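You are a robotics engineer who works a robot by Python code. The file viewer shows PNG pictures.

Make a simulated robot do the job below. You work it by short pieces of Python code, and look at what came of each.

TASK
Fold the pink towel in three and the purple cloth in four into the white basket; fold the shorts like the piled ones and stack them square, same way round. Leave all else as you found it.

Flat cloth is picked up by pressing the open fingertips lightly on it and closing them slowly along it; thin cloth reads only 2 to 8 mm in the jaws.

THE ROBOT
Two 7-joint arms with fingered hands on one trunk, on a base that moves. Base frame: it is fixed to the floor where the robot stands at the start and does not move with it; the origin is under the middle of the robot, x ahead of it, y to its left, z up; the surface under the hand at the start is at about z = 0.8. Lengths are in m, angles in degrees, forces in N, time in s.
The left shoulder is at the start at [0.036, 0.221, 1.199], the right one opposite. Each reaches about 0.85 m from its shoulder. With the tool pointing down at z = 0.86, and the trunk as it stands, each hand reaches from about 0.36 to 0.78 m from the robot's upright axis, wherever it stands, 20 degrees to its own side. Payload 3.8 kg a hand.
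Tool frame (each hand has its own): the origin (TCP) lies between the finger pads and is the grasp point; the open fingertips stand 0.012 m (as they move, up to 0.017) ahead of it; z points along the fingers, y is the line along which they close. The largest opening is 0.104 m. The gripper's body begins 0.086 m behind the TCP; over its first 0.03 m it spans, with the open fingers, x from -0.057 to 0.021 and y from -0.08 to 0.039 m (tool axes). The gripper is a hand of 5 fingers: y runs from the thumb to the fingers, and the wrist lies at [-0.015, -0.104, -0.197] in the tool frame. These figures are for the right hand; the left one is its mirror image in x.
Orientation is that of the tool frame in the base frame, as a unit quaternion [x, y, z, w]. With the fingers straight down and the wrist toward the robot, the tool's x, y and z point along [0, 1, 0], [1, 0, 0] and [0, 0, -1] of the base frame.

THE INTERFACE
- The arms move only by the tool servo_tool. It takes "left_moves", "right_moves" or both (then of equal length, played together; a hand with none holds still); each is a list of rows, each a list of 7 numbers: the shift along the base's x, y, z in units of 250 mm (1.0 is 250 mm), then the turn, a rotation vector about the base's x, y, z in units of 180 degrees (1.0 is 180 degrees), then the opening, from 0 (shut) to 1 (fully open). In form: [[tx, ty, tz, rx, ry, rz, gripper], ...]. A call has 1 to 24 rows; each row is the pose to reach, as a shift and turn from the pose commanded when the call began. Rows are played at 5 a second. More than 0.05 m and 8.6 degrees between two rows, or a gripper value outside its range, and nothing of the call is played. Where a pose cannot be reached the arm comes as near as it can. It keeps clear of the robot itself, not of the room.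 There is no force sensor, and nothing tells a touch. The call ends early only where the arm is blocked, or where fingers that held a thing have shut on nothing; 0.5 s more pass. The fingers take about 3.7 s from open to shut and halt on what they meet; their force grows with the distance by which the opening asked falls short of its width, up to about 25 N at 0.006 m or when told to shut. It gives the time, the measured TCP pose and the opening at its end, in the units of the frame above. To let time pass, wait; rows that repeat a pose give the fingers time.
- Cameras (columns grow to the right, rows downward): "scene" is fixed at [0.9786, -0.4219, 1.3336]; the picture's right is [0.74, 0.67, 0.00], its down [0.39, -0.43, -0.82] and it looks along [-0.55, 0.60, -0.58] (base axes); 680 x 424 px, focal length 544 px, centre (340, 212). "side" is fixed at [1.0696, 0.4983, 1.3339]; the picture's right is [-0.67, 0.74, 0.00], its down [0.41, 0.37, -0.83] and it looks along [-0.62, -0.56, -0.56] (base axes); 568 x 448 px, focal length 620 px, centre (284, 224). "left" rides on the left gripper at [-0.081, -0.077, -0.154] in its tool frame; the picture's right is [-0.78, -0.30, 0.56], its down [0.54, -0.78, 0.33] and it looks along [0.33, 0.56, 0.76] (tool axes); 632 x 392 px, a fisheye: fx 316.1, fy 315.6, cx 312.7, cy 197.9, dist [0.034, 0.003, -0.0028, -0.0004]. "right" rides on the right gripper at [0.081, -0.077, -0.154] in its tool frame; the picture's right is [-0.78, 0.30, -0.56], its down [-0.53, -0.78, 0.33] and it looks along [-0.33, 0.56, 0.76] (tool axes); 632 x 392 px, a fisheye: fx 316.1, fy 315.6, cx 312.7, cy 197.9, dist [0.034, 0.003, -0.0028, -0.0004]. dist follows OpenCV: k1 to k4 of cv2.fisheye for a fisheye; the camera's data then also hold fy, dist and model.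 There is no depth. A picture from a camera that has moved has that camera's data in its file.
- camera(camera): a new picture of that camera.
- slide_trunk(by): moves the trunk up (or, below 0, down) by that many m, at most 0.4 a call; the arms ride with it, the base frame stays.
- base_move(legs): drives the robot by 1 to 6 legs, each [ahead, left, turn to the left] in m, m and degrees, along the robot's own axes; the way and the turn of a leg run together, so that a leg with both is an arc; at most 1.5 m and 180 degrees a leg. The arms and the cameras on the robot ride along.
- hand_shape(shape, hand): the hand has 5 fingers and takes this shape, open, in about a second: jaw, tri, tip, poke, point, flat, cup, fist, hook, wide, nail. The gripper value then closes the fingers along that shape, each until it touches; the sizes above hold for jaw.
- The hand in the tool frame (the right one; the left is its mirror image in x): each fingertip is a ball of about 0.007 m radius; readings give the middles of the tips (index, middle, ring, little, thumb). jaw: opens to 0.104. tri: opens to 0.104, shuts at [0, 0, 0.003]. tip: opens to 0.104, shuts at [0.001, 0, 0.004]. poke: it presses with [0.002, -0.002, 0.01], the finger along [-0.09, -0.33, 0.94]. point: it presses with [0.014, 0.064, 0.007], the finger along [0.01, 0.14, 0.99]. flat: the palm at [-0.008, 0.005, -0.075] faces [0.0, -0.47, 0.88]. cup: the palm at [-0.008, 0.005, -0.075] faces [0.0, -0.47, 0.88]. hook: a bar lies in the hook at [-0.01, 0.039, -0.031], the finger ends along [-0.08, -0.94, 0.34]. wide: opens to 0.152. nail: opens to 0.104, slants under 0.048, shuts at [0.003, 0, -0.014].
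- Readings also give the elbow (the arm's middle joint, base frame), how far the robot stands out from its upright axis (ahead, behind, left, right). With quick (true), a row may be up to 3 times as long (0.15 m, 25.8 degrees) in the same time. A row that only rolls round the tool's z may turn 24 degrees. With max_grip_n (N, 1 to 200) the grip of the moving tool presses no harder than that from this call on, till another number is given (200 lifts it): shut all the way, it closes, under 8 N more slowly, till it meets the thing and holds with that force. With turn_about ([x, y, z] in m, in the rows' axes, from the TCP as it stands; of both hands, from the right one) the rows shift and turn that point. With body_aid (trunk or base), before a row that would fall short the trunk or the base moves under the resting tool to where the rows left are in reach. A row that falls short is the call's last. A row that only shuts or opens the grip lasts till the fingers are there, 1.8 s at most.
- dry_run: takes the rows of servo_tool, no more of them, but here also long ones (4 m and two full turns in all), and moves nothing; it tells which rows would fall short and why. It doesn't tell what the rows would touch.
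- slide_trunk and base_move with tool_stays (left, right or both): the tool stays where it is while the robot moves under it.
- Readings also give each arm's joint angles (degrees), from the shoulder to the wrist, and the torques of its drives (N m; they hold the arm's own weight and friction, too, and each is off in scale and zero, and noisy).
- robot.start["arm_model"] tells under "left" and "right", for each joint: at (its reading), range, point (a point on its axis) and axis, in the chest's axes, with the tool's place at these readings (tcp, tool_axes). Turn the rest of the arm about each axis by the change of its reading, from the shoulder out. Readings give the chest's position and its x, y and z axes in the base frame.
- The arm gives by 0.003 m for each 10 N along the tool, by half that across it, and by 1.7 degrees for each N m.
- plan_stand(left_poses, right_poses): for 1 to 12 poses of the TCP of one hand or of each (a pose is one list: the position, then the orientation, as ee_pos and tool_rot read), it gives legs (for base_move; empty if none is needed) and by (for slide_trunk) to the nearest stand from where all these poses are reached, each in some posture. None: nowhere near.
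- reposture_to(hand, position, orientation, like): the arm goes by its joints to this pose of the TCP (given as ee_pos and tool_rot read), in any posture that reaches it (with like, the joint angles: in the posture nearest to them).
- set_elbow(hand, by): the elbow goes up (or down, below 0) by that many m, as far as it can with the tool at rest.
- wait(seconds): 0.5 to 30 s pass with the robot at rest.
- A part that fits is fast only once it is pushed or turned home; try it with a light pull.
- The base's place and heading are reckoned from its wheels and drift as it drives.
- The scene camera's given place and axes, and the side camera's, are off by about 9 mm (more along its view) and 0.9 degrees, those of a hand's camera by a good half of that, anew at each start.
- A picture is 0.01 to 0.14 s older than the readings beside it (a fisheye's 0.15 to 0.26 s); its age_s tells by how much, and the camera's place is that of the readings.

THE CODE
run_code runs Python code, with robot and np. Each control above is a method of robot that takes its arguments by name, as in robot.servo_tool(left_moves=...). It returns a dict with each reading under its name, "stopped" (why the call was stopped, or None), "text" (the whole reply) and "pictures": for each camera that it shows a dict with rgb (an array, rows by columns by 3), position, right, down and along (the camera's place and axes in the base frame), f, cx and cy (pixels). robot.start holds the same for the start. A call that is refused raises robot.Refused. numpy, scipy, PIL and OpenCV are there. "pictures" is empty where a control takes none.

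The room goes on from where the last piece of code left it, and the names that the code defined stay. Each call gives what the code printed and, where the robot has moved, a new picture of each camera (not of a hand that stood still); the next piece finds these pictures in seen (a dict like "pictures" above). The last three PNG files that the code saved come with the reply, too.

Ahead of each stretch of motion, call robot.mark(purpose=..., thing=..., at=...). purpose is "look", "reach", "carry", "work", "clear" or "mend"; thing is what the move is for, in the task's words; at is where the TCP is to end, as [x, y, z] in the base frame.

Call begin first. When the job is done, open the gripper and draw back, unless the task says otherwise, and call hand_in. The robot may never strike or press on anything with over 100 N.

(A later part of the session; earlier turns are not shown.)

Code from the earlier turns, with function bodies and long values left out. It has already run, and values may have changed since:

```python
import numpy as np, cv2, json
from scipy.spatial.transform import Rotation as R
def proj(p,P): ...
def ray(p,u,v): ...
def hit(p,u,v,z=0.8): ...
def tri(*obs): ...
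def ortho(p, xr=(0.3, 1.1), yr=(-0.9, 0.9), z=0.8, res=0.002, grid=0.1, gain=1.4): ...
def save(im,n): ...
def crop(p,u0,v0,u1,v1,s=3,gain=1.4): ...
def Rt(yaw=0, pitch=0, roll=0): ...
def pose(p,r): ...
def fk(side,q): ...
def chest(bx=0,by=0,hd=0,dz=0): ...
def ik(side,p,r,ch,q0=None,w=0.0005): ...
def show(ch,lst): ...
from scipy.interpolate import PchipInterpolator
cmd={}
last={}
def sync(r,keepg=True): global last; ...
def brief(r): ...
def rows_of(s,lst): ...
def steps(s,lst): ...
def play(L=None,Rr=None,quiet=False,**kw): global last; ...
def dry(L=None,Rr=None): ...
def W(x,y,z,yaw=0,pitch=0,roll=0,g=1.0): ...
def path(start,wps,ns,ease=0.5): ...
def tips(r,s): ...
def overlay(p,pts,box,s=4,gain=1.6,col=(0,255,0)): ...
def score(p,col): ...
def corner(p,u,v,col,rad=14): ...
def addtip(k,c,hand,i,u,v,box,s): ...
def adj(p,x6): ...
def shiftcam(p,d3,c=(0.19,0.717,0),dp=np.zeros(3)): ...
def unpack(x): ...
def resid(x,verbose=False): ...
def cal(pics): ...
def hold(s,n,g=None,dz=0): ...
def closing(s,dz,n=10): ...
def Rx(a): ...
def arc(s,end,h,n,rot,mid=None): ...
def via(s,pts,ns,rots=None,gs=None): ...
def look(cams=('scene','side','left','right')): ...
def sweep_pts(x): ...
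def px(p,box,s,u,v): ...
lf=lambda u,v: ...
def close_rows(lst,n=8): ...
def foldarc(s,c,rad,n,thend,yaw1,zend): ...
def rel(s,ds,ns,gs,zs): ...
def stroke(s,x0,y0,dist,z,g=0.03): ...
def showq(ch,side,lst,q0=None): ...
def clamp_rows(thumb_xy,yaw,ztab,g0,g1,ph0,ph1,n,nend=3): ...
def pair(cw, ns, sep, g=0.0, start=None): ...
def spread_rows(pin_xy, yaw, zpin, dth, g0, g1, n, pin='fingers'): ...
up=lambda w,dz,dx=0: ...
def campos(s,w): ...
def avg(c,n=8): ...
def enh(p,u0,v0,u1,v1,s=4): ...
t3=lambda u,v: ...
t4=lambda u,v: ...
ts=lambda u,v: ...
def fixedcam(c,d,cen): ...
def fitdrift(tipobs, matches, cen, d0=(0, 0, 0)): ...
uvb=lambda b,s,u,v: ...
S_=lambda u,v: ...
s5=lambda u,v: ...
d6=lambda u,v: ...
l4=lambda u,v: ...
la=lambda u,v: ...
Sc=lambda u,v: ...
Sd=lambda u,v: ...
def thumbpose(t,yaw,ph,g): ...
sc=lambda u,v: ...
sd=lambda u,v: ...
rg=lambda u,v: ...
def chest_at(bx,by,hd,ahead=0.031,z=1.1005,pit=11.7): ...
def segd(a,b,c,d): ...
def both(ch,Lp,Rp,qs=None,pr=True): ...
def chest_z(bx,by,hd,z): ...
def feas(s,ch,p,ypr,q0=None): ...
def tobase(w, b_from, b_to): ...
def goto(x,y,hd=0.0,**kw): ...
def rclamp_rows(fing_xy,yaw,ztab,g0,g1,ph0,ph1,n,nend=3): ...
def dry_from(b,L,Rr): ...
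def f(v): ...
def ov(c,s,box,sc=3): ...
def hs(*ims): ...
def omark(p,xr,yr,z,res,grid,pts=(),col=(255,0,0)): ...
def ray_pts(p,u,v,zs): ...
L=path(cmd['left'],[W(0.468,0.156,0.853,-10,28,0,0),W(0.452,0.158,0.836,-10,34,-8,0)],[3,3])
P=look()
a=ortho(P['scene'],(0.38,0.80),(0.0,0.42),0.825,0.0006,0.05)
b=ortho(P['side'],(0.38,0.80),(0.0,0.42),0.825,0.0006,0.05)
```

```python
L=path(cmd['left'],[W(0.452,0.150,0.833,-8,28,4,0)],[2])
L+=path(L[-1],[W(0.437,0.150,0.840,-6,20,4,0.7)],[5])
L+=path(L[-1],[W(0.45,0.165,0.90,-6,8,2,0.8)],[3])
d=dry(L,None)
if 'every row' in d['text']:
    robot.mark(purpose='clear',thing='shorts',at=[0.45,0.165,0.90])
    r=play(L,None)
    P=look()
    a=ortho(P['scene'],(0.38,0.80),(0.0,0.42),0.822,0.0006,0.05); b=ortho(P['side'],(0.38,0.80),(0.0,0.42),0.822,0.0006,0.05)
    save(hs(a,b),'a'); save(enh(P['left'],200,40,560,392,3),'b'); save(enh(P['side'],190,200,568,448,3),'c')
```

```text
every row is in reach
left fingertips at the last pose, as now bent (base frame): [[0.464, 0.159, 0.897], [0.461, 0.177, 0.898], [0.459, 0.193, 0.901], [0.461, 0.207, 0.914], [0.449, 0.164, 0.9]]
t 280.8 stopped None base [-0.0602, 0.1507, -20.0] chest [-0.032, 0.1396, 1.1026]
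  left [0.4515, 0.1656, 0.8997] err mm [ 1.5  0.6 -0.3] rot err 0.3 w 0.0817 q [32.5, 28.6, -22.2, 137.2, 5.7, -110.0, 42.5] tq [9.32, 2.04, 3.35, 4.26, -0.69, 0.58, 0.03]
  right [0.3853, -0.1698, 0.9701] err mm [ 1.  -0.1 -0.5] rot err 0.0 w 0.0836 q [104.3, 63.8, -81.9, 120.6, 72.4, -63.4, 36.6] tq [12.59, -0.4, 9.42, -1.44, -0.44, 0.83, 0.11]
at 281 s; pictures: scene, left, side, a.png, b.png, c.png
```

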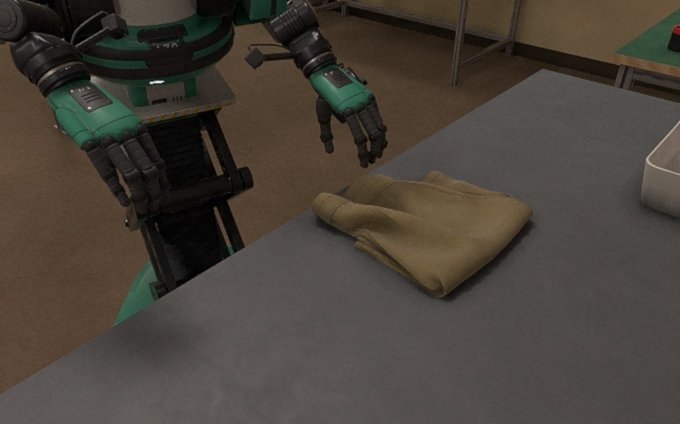

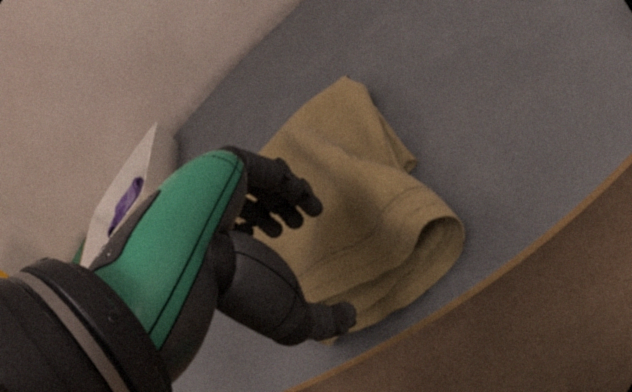

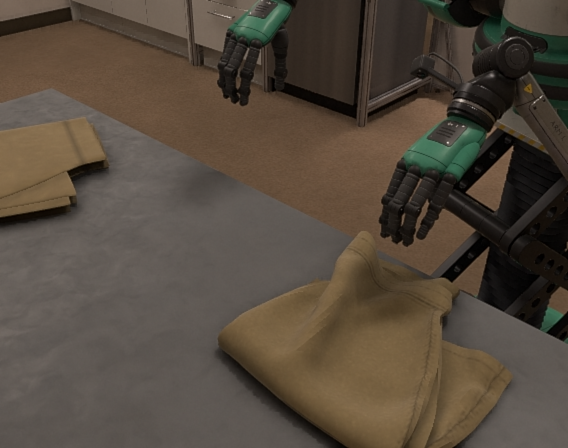

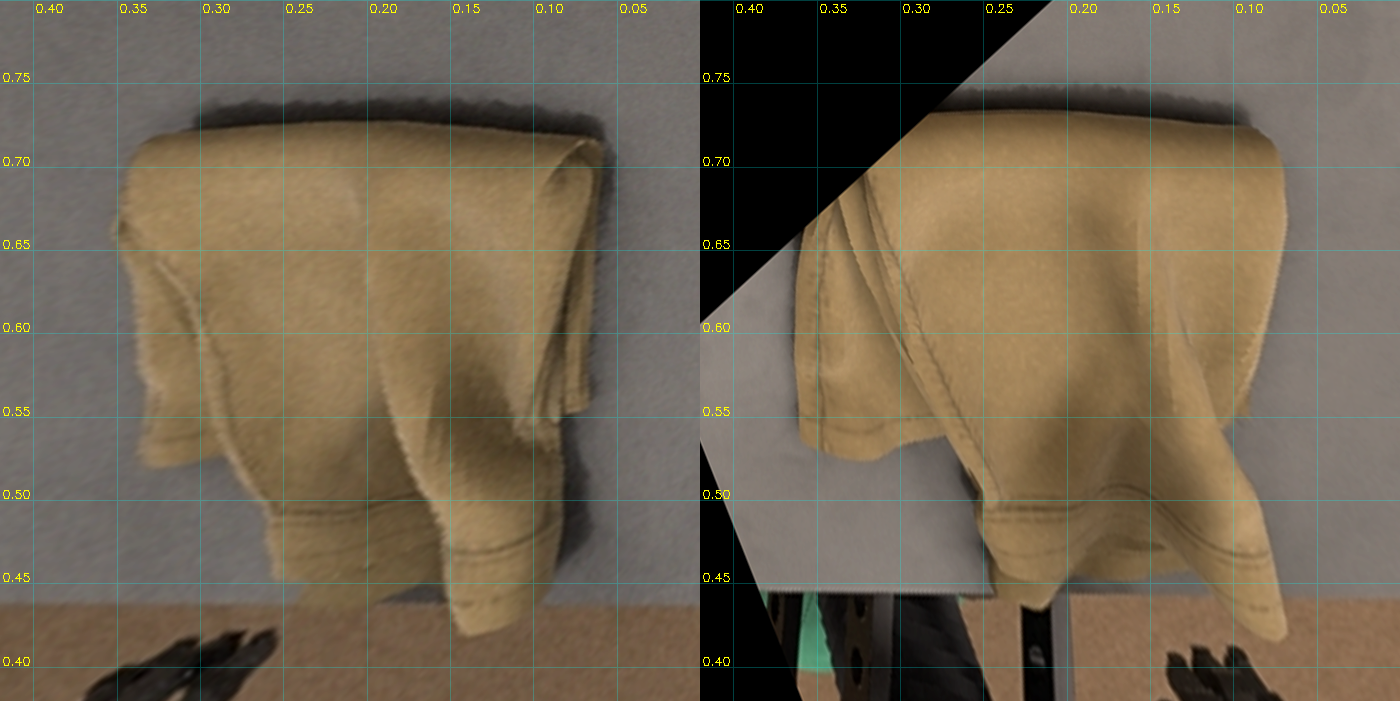

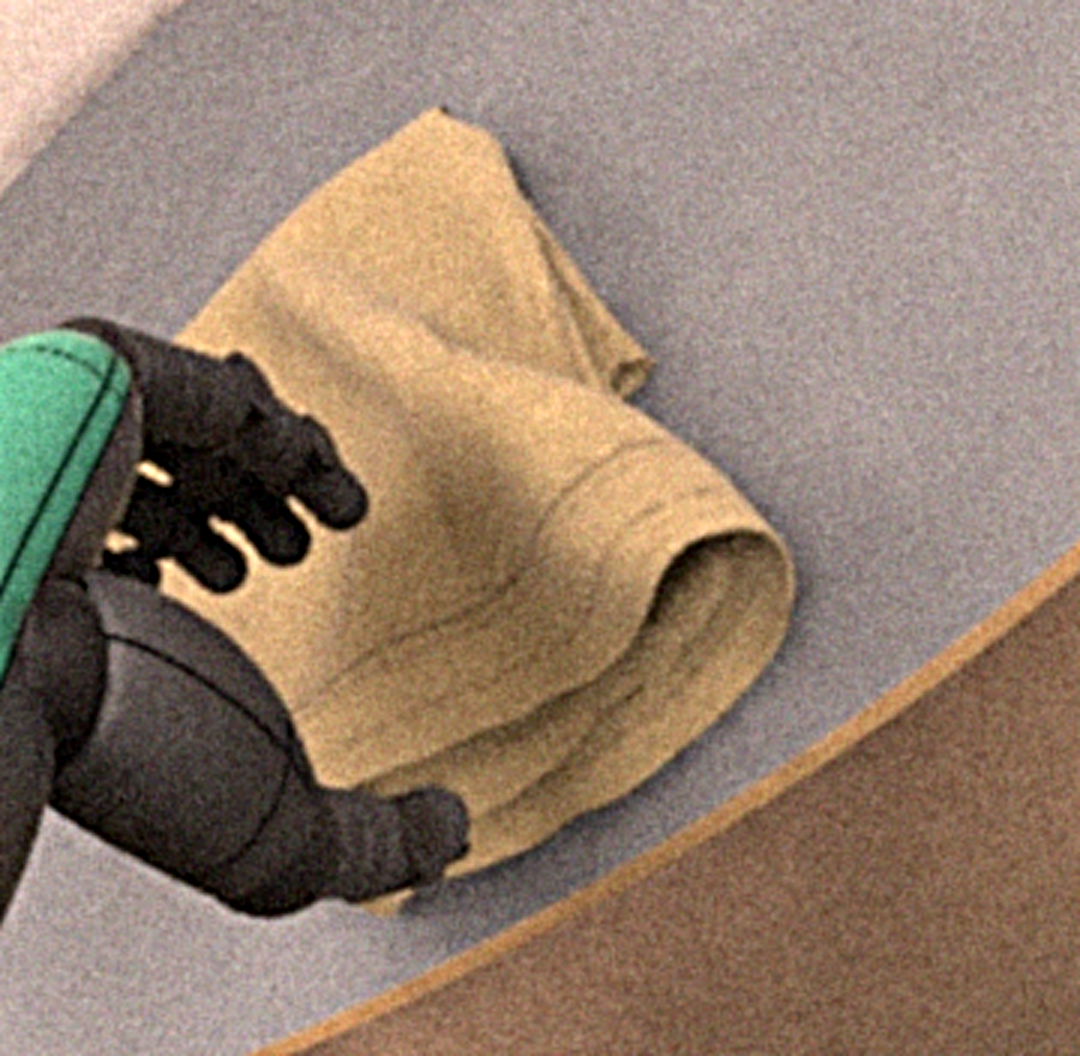

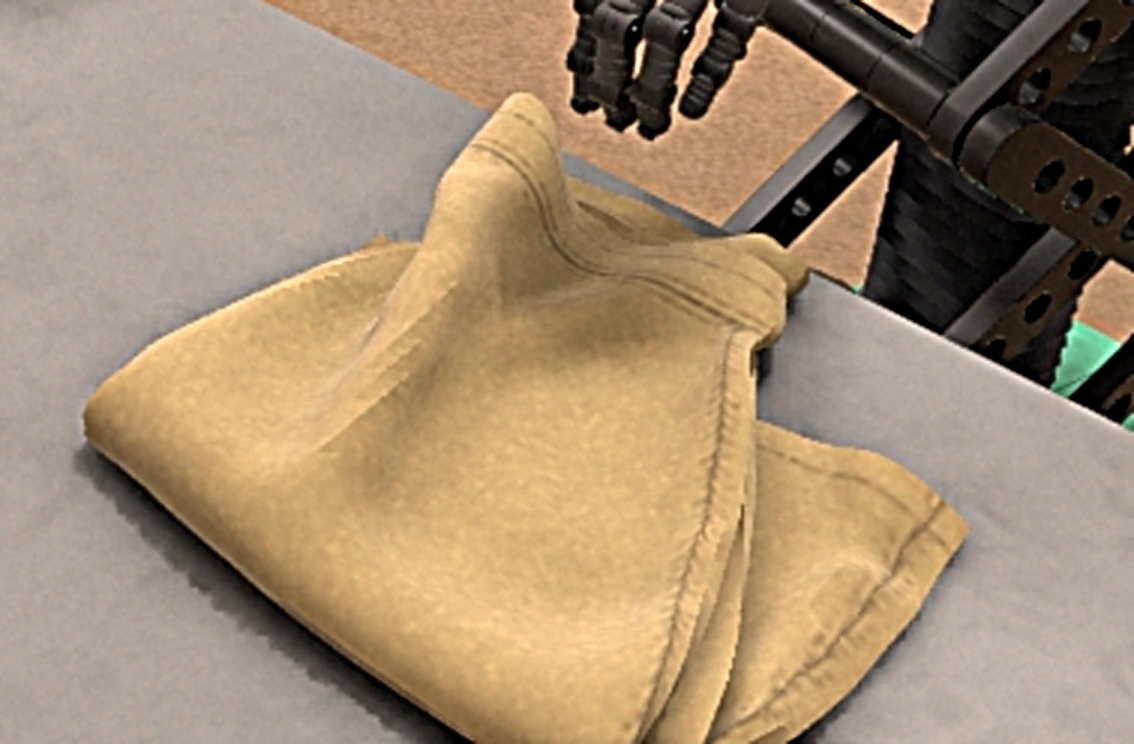

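```python
B2=(0.10,0.208,0.0); Bn=tuple(last['robot x, y, heading'])
preL=tobase(W(0.725,0.31,0.925,0,-8,-7,0.95),B2,Bn); preR=tobase(W(0.725,0.105,0.925,0,-8,7,0.95),B2,Bn)
print(preL[0],preR[0],np.linalg.norm(campos('left',preL)-campos('right',preR)))
L=path(cmd['left'],[preL],[7],0.3); Rr=path(cmd['right'],[preR],[7],0.3)
print(steps('left',L),steps('right',Rr),min(np.linalg.norm(campos('left',a)-campos('right',b)) for a,b in zip(L,Rr)))
d=dry(L,Rr)
if 'every row' in d['text']:
    robot.mark(purpose='reach',thing='shorts',at=[0.73,0.305,0.83])
    r=play(L,Rr); r=goto(*B2)
    P=look()
    a=ortho(P['left'],(0.55,0.85),(0.0,0.42),0.826,0.0006,0.05); b=ortho(P['right'],(0.55,0.85),(0.0,0.42),0.826,0.0006,0.05)
    save(hs(a,b),'a')
```

```text
[0.562  0.0328 0.925 ] [ 0.4919 -0.1599  0.925 ] 0.08174328120289122
(np.float64(0.029193386072617546), np.float64(3.841892799290793)) (np.float64(0.01955375097108255), np.float64(4.864289815450077)) 0.08174328120289122
every row is in reach
left fingertips at the last pose, as now bent (base frame): [[0.605, 0.011, 0.915], [0.609, 0.028, 0.913], [0.616, 0.043, 0.915], [0.622, 0.058, 0.927], [0.518, 0.05, 0.928]]
right fingertips at the last pose, as now bent (base frame): [[0.539, -0.17, 0.914], [0.534, -0.187, 0.912], [0.528, -0.203, 0.914], [0.522, -0.217, 0.927], [0.446, -0.143, 0.928]]
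t 282.9 stopped None base [-0.0603, 0.1507, -20.0] chest [-0.0322, 0.1397, 1.1026]
  left [0.5624, 0.0327, 0.925] err mm [ 0.4 -0.1  0. ] rot err 0.2 w 0.0958 q [64.7, 12.9, -26.6, 87.6, 27.3, -101.1, 31.2] tq [15.17, 0.03, 3.88, 5.63, -0.3, 0.7, 0.03]
  right [0.4927, -0.1595, 0.9245] err mm [ 0.8  0.4 -0.5] rot err 0.3 w 0.098 q [102.5, 37.4, -85.3, 87.8, 71.4, -72.7, 55.5] tq [17.32, 0.45, 9.07, -0.19, -0.51, 0.7, 0.11]
t 285.3 stopped None base [0.1008, 0.2043, 0.5] chest [0.1299, 0.2082, 1.1026]
  left [0.7245, 0.3147, 0.924] err mm [0. 0. 0.] rot err 0.0 w 0.0958 q [64.6, 12.9, -26.6, 87.7, 27.3, -101.0, 31.2] tq [15.9, -0.32, 3.66, 5.32, -0.16, 0.54, 0.0]
  right [0.7259, 0.1098, 0.9239] err mm [0. 0. 0.] rot err 0.0 w 0.098 q [102.5, 37.4, -85.3, 87.9, 71.3, -72.7, 55.5] tq [17.48, -0.27, 9.47, -0.6, -0.36, 0.51, 0.02]
at 285 s; pictures: scene, right, left, side, a.png
```

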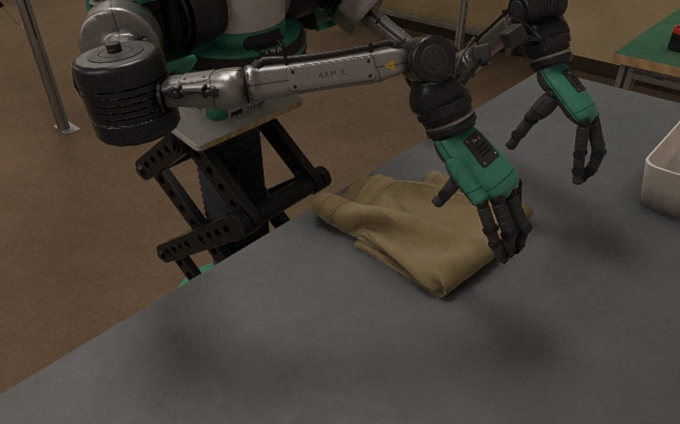

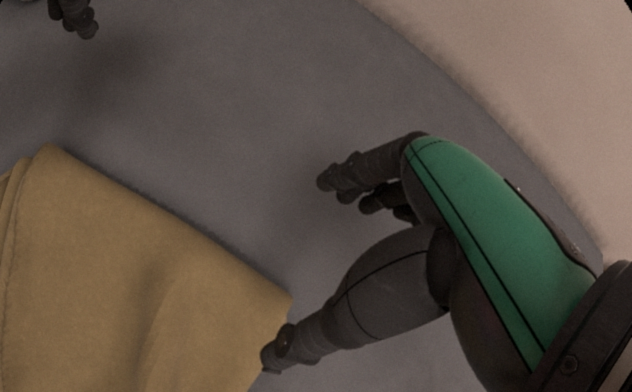

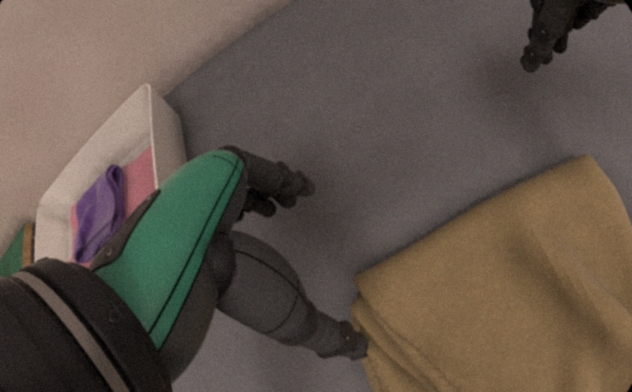

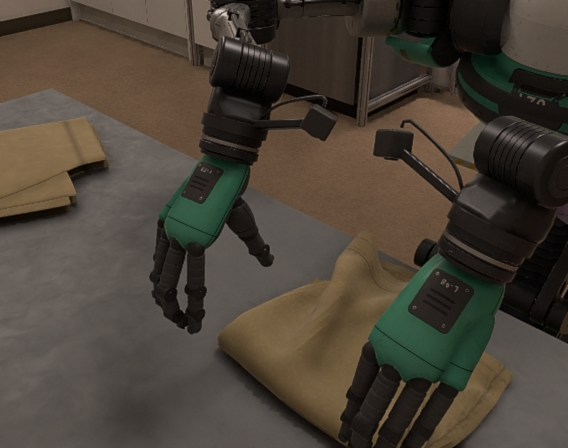

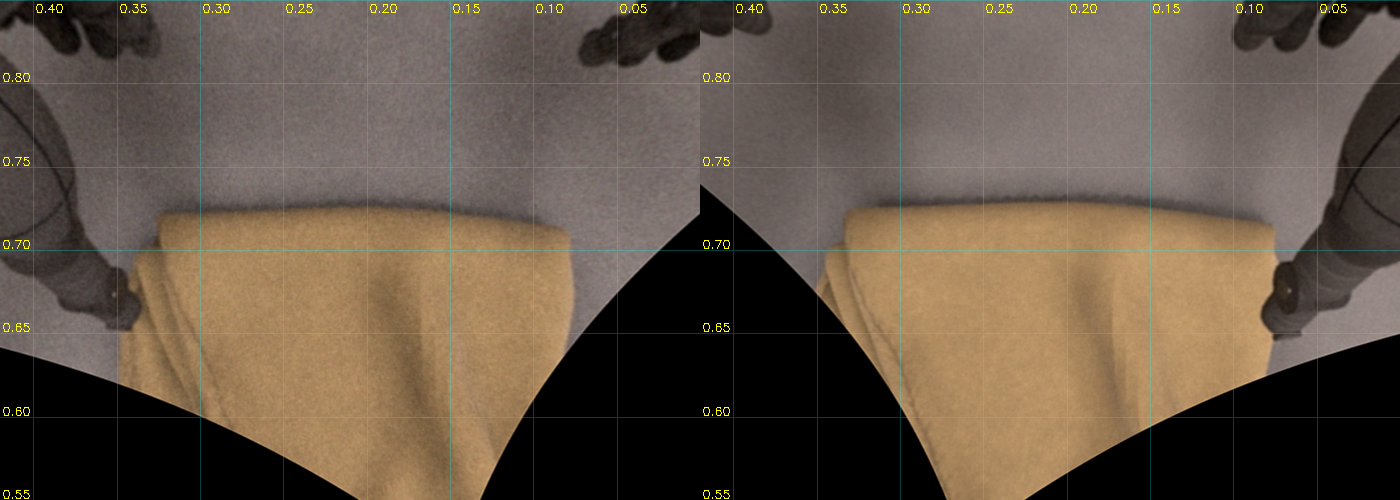

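```python
def clamp2(side,thumb_xy,yaw,roll,ztab,g0,g1,h0,h1,n,nend=3):
    out=[]; sx=1 if side=='right' else -1
    for i in range(n+1):
        g=g0+(g1-g0)*i/n; h=h0+(h1-h0)*i/n; w=0.104*g; d_=w+0.014
        r_=Rt(yaw,-np.degrees(np.arcsin((h-0.0015)/d_)),roll)
        F=r_.apply([[0.006*sx,d_/2,0.0035],[-0.011*sx,d_/2,0.004],[-0.028*sx,d_/2,0.0]]); t=r_.apply([0,-d_/2,0.0025])
        out.append((np.array([thumb_xy[0]-t[0],thumb_xy[1]-t[1],ztab+0.007-F[:,2].min()]),r_,g))
    p,r_,g=out[-1]
    return out+[(p,r_,g1*(1-(k+1)/nend)) for k in range(nend)]
CL=clamp2('left',(0.669,0.295),0,-8,0.7995,0.9,0.25,0.027,0.0225,9)
CR=clamp2('right',(0.664,0.112),0,8,0.8025,0.9,0.25,0.027,0.0225,9)
print(CL[0][0],CL[-1][0],min(np.linalg.norm(campos('left',a)-campos('right',b)) for a,b in zip(CL,CR)),steps('left',path(cmd['left'],[CL[0]],[5])+CL))
L=path(cmd['left'],[up(CL[0],0.025),CL[0]],[3,2]); Rr=path(cmd['right'],[up(CR[0],0.025),CR[0]],[3,2])
d=dry(L+CL,Rr+CR)
if 'every row' in d['text']:
    tq0={s:np.array(last[s+'_joint torques']) for s in ('left','right')}
    r=play(L,Rr)
    for s in tq0: print(s,(np.array(r[s+'_joint torques'])-tq0[s]).round(2),tips(r,s).round(4)[[0,1,2,4]])
    P=look()
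    save(hs(enh(P['left'],200,110,520,392,2.3),enh(P['right'],110,110,430,392,2.3)),'a'); save(enh(P['scene'],330,130,600,330,4),'b')
```

```text
[0.7219 0.2953 0.8246] [0.6873 0.2953 0.8217] 0.0663942951865087 (np.float64(0.025785544037288267), np.float64(4.7623955714032284))
every row is in reach
left fingertips at the last pose, as now bent (base frame): [[0.732, 0.289, 0.791], [0.732, 0.306, 0.788], [0.732, 0.323, 0.788], [0.74, 0.34, 0.804], [0.637, 0.295, 0.85]]
right fingertips at the last pose, as now bent (base frame): [[0.727, 0.118, 0.793], [0.727, 0.101, 0.79], [0.728, 0.084, 0.79], [0.735, 0.066, 0.806], [0.633, 0.112, 0.853]]
t 287.3 stopped None base [0.1006, 0.2041, 0.5] chest [0.128, 0.2078, 1.103]
  left [0.7207, 0.295, 0.8256] err mm [-1.2 -0.3  1. ] rot err 0.4 w 0.0958 q [58.9, 13.3, -32.3, 81.2, 28.9, -91.6, 33.2] tq [14.14, 0.27, 3.89, 5.56, -0.26, 0.42, -0.06]
  right [0.7164, 0.1104, 0.8296] err mm [-0.5 -1.3  2. ] rot err 0.6 w 0.0935 q [93.5, 36.2, -87.4, 84.6, 69.1, -66.7, 55.6] tq [15.05, 0.37, 7.51, -0.35, -0.07, 0.24, 0.05]
left [-1.76  0.59  0.23  0.24 -0.1  -0.12 -0.06] [[0.7729 0.2882 0.8101]
 [0.7708 0.306  0.8078]
 [0.7721 0.3228 0.8086]
 [0.6677 0.2945 0.8357]]
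right [-2.43  0.64 -1.96  0.25  0.29 -0.27  0.03] [[0.7649 0.1168 0.8139]
 [0.7687 0.0997 0.8121]
 [0.7686 0.0829 0.8115]
 [0.6627 0.1102 0.8391]]
at 287 s; pictures: scene, right, left, side, a.png, b.png
```

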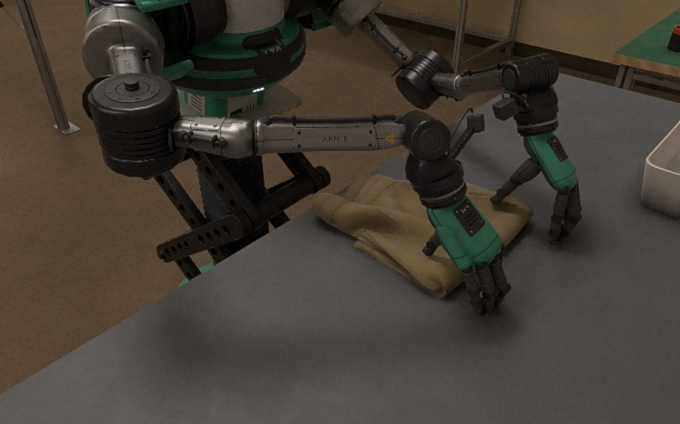

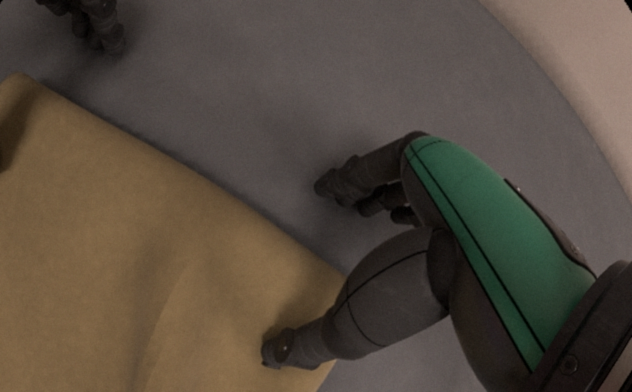

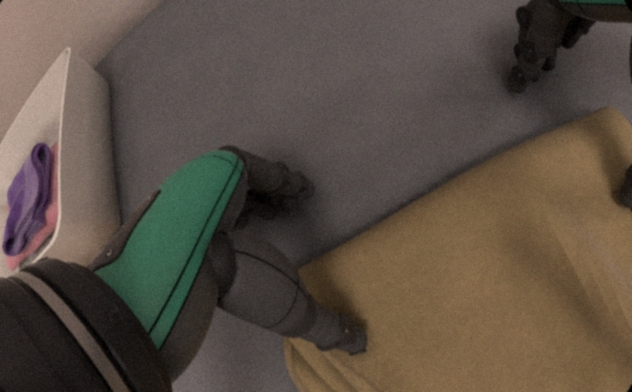

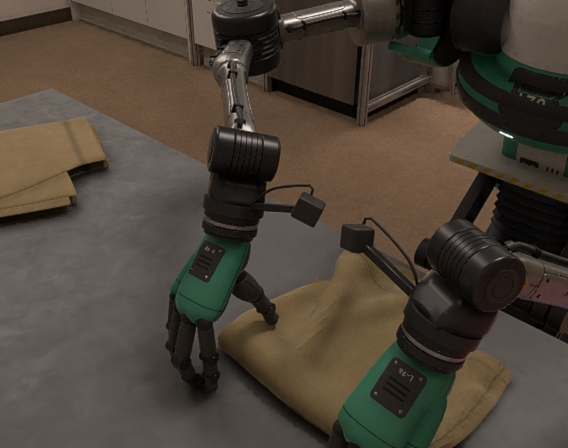

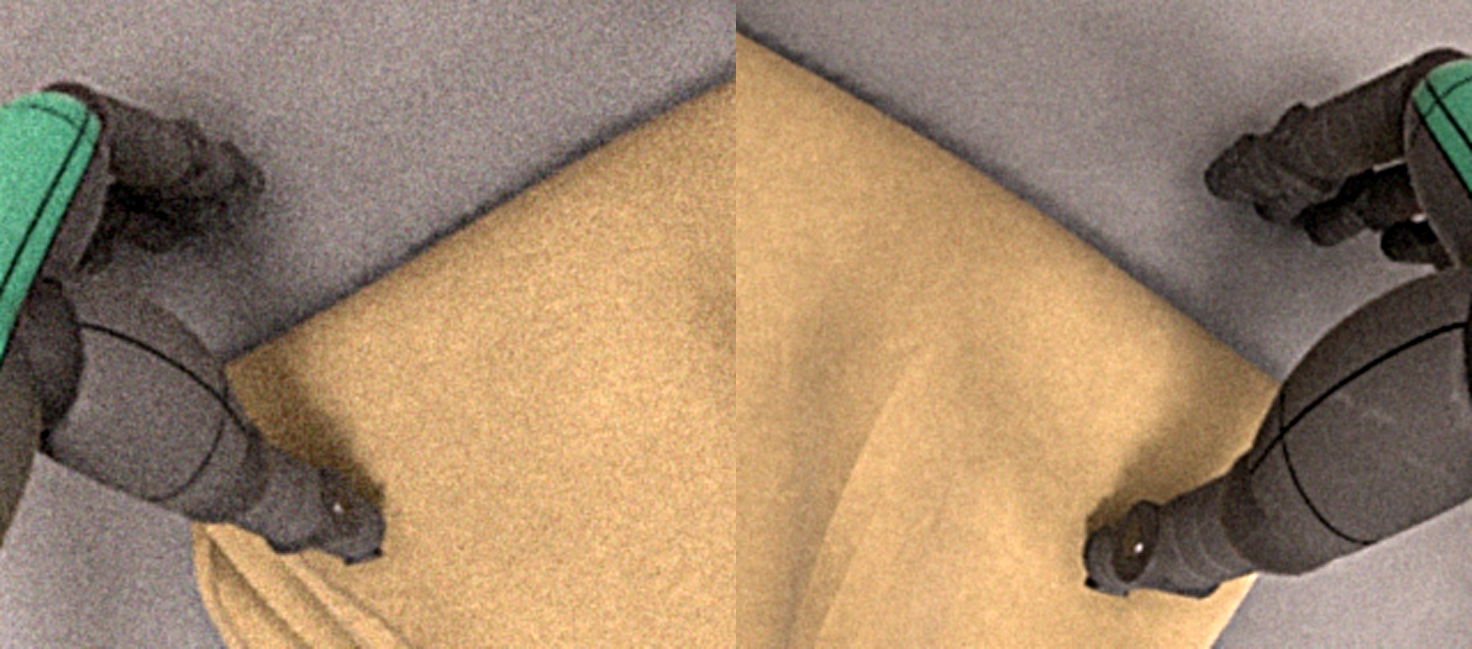

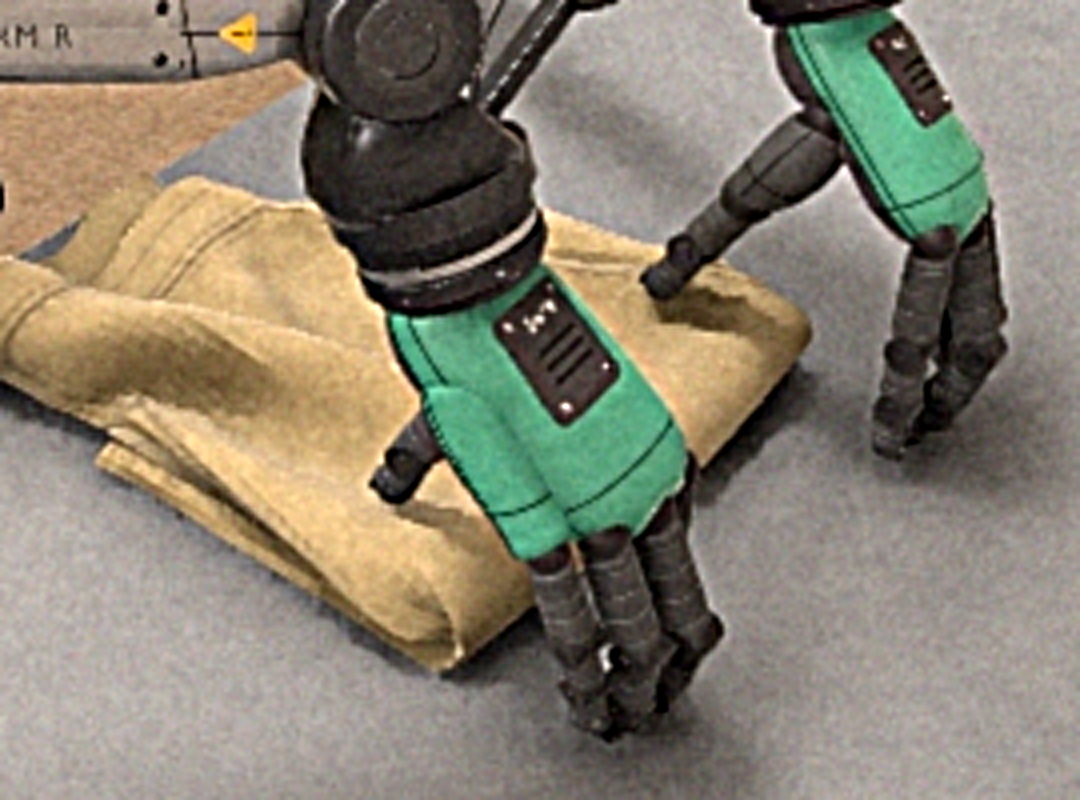

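```python
CL=clamp2('left',(0.669,0.295),0,-8,0.8000,0.88,0.25,0.021,0.0195,9)
CR=clamp2('right',(0.664,0.112),0,8,0.8035,0.88,0.25,0.021,0.0195,9)
r=play(CL,CR,max_grip_n=20)
P=look()
save(hs(enh(P['left'],200,110,520,392,2.3),enh(P['right'],110,110,430,392,2.3)),'a'); save(enh(P['scene'],330,130,600,330,4),'b'); save(enh(P['side'],170,230,520,448,3),'c')
```

```text
t 291.0 stopped None base [0.1006, 0.2041, 0.5] chest [0.129, 0.2078, 1.1021]
  left [0.6876, 0.2953, 0.8215] err mm [-0.4 -0.   0.6] rot err 0.2 w 0.0118 q [62.8, 13.2, -34.4, 76.1, 37.5, -101.0, 35.1] tq [15.24, -0.48, 3.97, 4.99, -0.06, 0.08, -0.04]
  right [0.683, 0.1114, 0.8253] err mm [ 0.  -0.3  0.9] rot err 0.2 w 0.0133 q [93.9, 33.5, -86.8, 79.3, 80.7, -75.8, 50.7] tq [16.89, 0.18, 7.75, -0.15, -0.07, 0.09, 0.05]
at 291 s; pictures: scene, right, left, side, a.png, b.png, c.png
```

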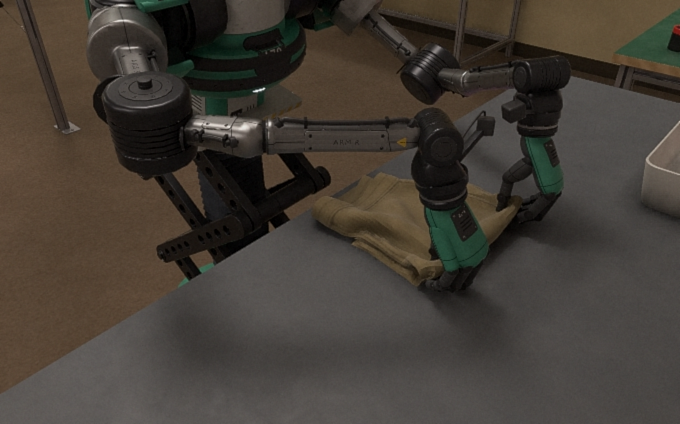

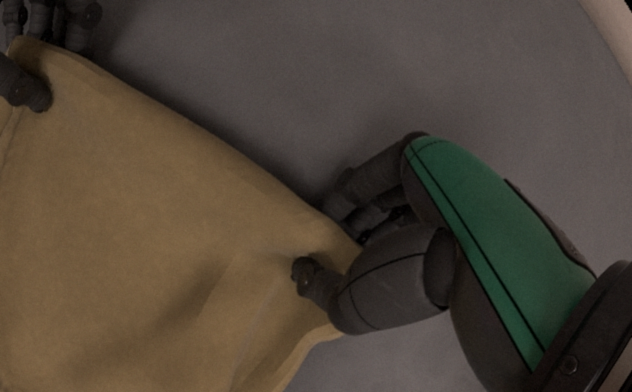

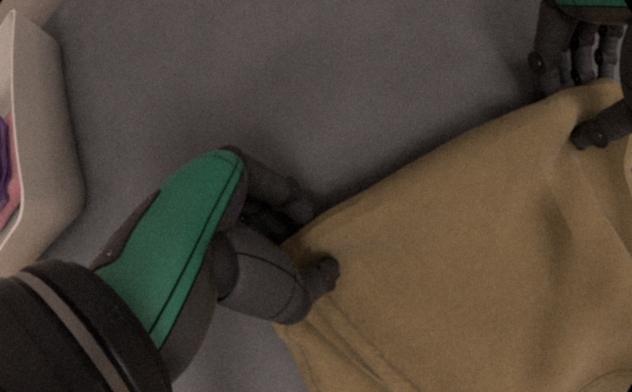

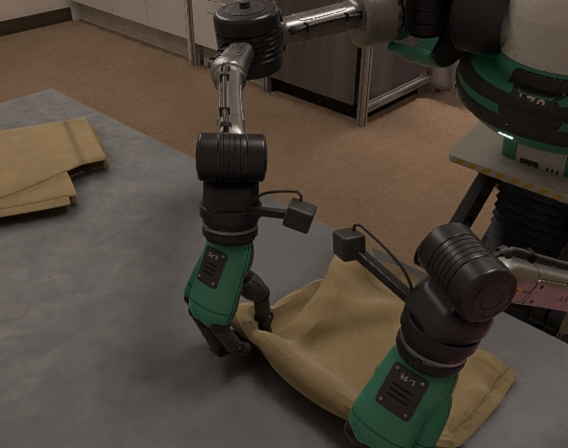

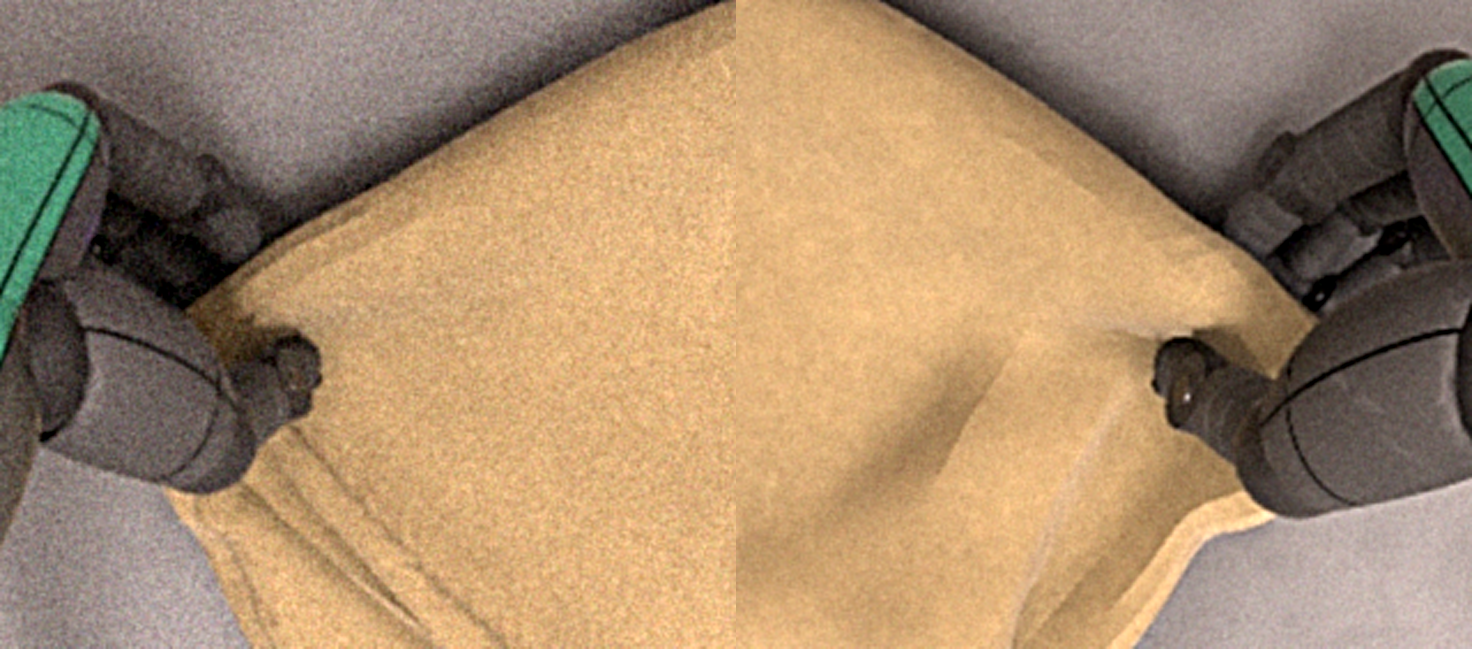

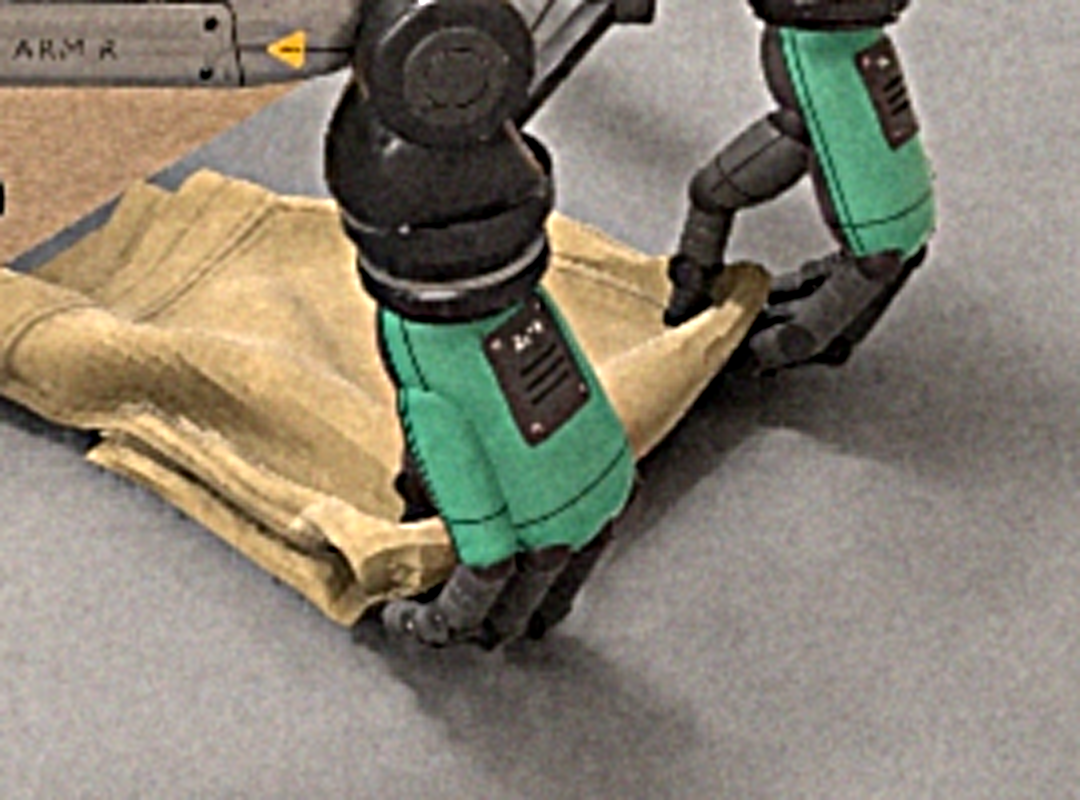

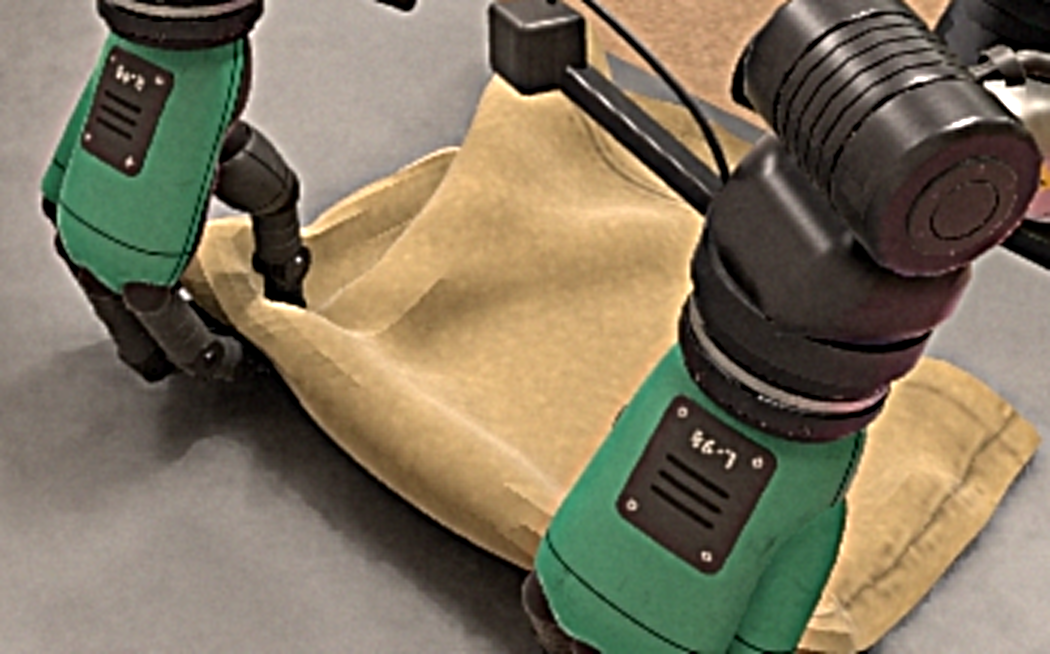

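```python
def pair2(cw,ns,sep,g=0.0,start=None,roll=8,skew=0.0):
    # cw: (x,y,z,yaw,pitch,dz) of the middle between the hands; hands rolled inward
    t=np.r_[0,np.cumsum(ns)]; A=PchipInterpolator(t,np.array([start]+list(cw),float))(np.arange(1,t[-1]+1))
    L=[];Rr=[]
    for x,y,z,yaw,ph in A:
        Rz=R.from_euler('z',yaw,degrees=True); e=Rz.apply([skew/2,sep/2,-0.0015]); c=np.array([x,y,z])
        L.append((c+e,Rt(yaw,ph,-roll),g)); Rr.append((c-e,Rt(yaw,ph,roll),g))
    return L,Rr
st=(0.6855,0.2035,0.8227,0,-26.7)
L,Rr=pair2([(0.672,0.2035,0.90,0,-18),(0.615,0.204,1.0,0,-2),(0.555,0.204,1.06,0,14)],[3,4,3],0.185,start=st,skew=0.003)
print(steps('left',L),steps('right',Rr)); d=dry(L,Rr)
```

```text
(np.float64(0.029980081429037592), np.float64(5.74965572225846)) (np.float64(0.029980081429037592), np.float64(5.74965572225846))
every row is in reach
left fingertips at the last pose, as now bent (base frame): [[0.567, 0.29, 1.059], [0.566, 0.307, 1.057], [0.565, 0.324, 1.056], [0.563, 0.341, 1.067], [0.547, 0.294, 1.056]]
right fingertips at the last pose, as now bent (base frame): [[0.567, 0.117, 1.062], [0.566, 0.101, 1.06], [0.564, 0.084, 1.059], [0.562, 0.067, 1.069], [0.546, 0.113, 1.059]]
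at 291 s; pictures: scene, side
```

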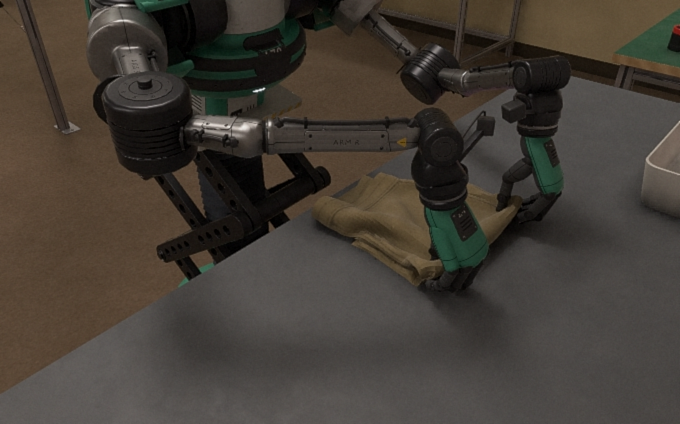

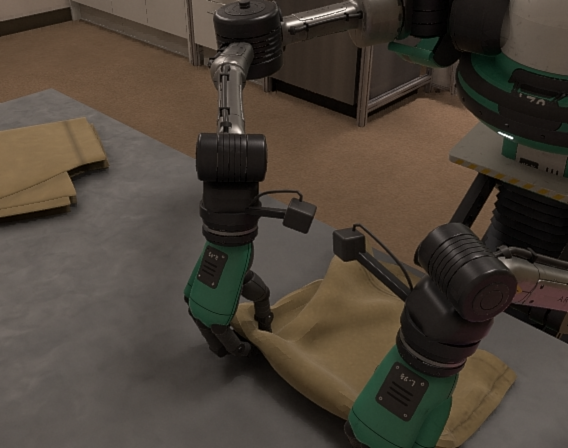

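```python
robot.mark(purpose='carry',thing='shorts',at=[0.555,0.296,1.135])
r=play(L,Rr)
if min(r['left_width'],r['right_width'])>0.005:
    r=robot.slide_trunk(by=0.075); sync(r); brief(r); print(r['chest axes'])
P=look()
save(enh(P['scene'],280,0,560,280,3.5),'a'); save(enh(P['side'],200,0,568,400,2.5),'b'); save(hs(enh(P['left'],200,60,632,392,1.8),enh(P['right'],0,60,432,392,1.8)),'c')
```

```text
t 294.5 stopped None base [0.1006, 0.2041, 0.5] chest [0.1292, 0.2077, 1.103]
  left [0.5545, 0.2965, 1.0595] err mm [-2.  0.  1.] rot err 0.2 w 0.003 q [85.0, 44.0, -46.4, 136.4, 52.6, -103.8, 71.9] tq [11.18, 0.48, 6.11, -0.1, -0.96, 0.28, 0.03]
  right [0.5529, 0.1107, 1.0615] err mm [-0.6 -0.8 -0. ] rot err 0.4 w 0.0072 q [115.6, 58.3, -75.4, 137.7, 65.8, -86.2, 81.8] tq [11.0, -0.82, 7.91, -3.55, -1.19, 0.32, 0.08]
at 295 s; pictures: scene, right, left, side, a.png, b.png, c.png
```

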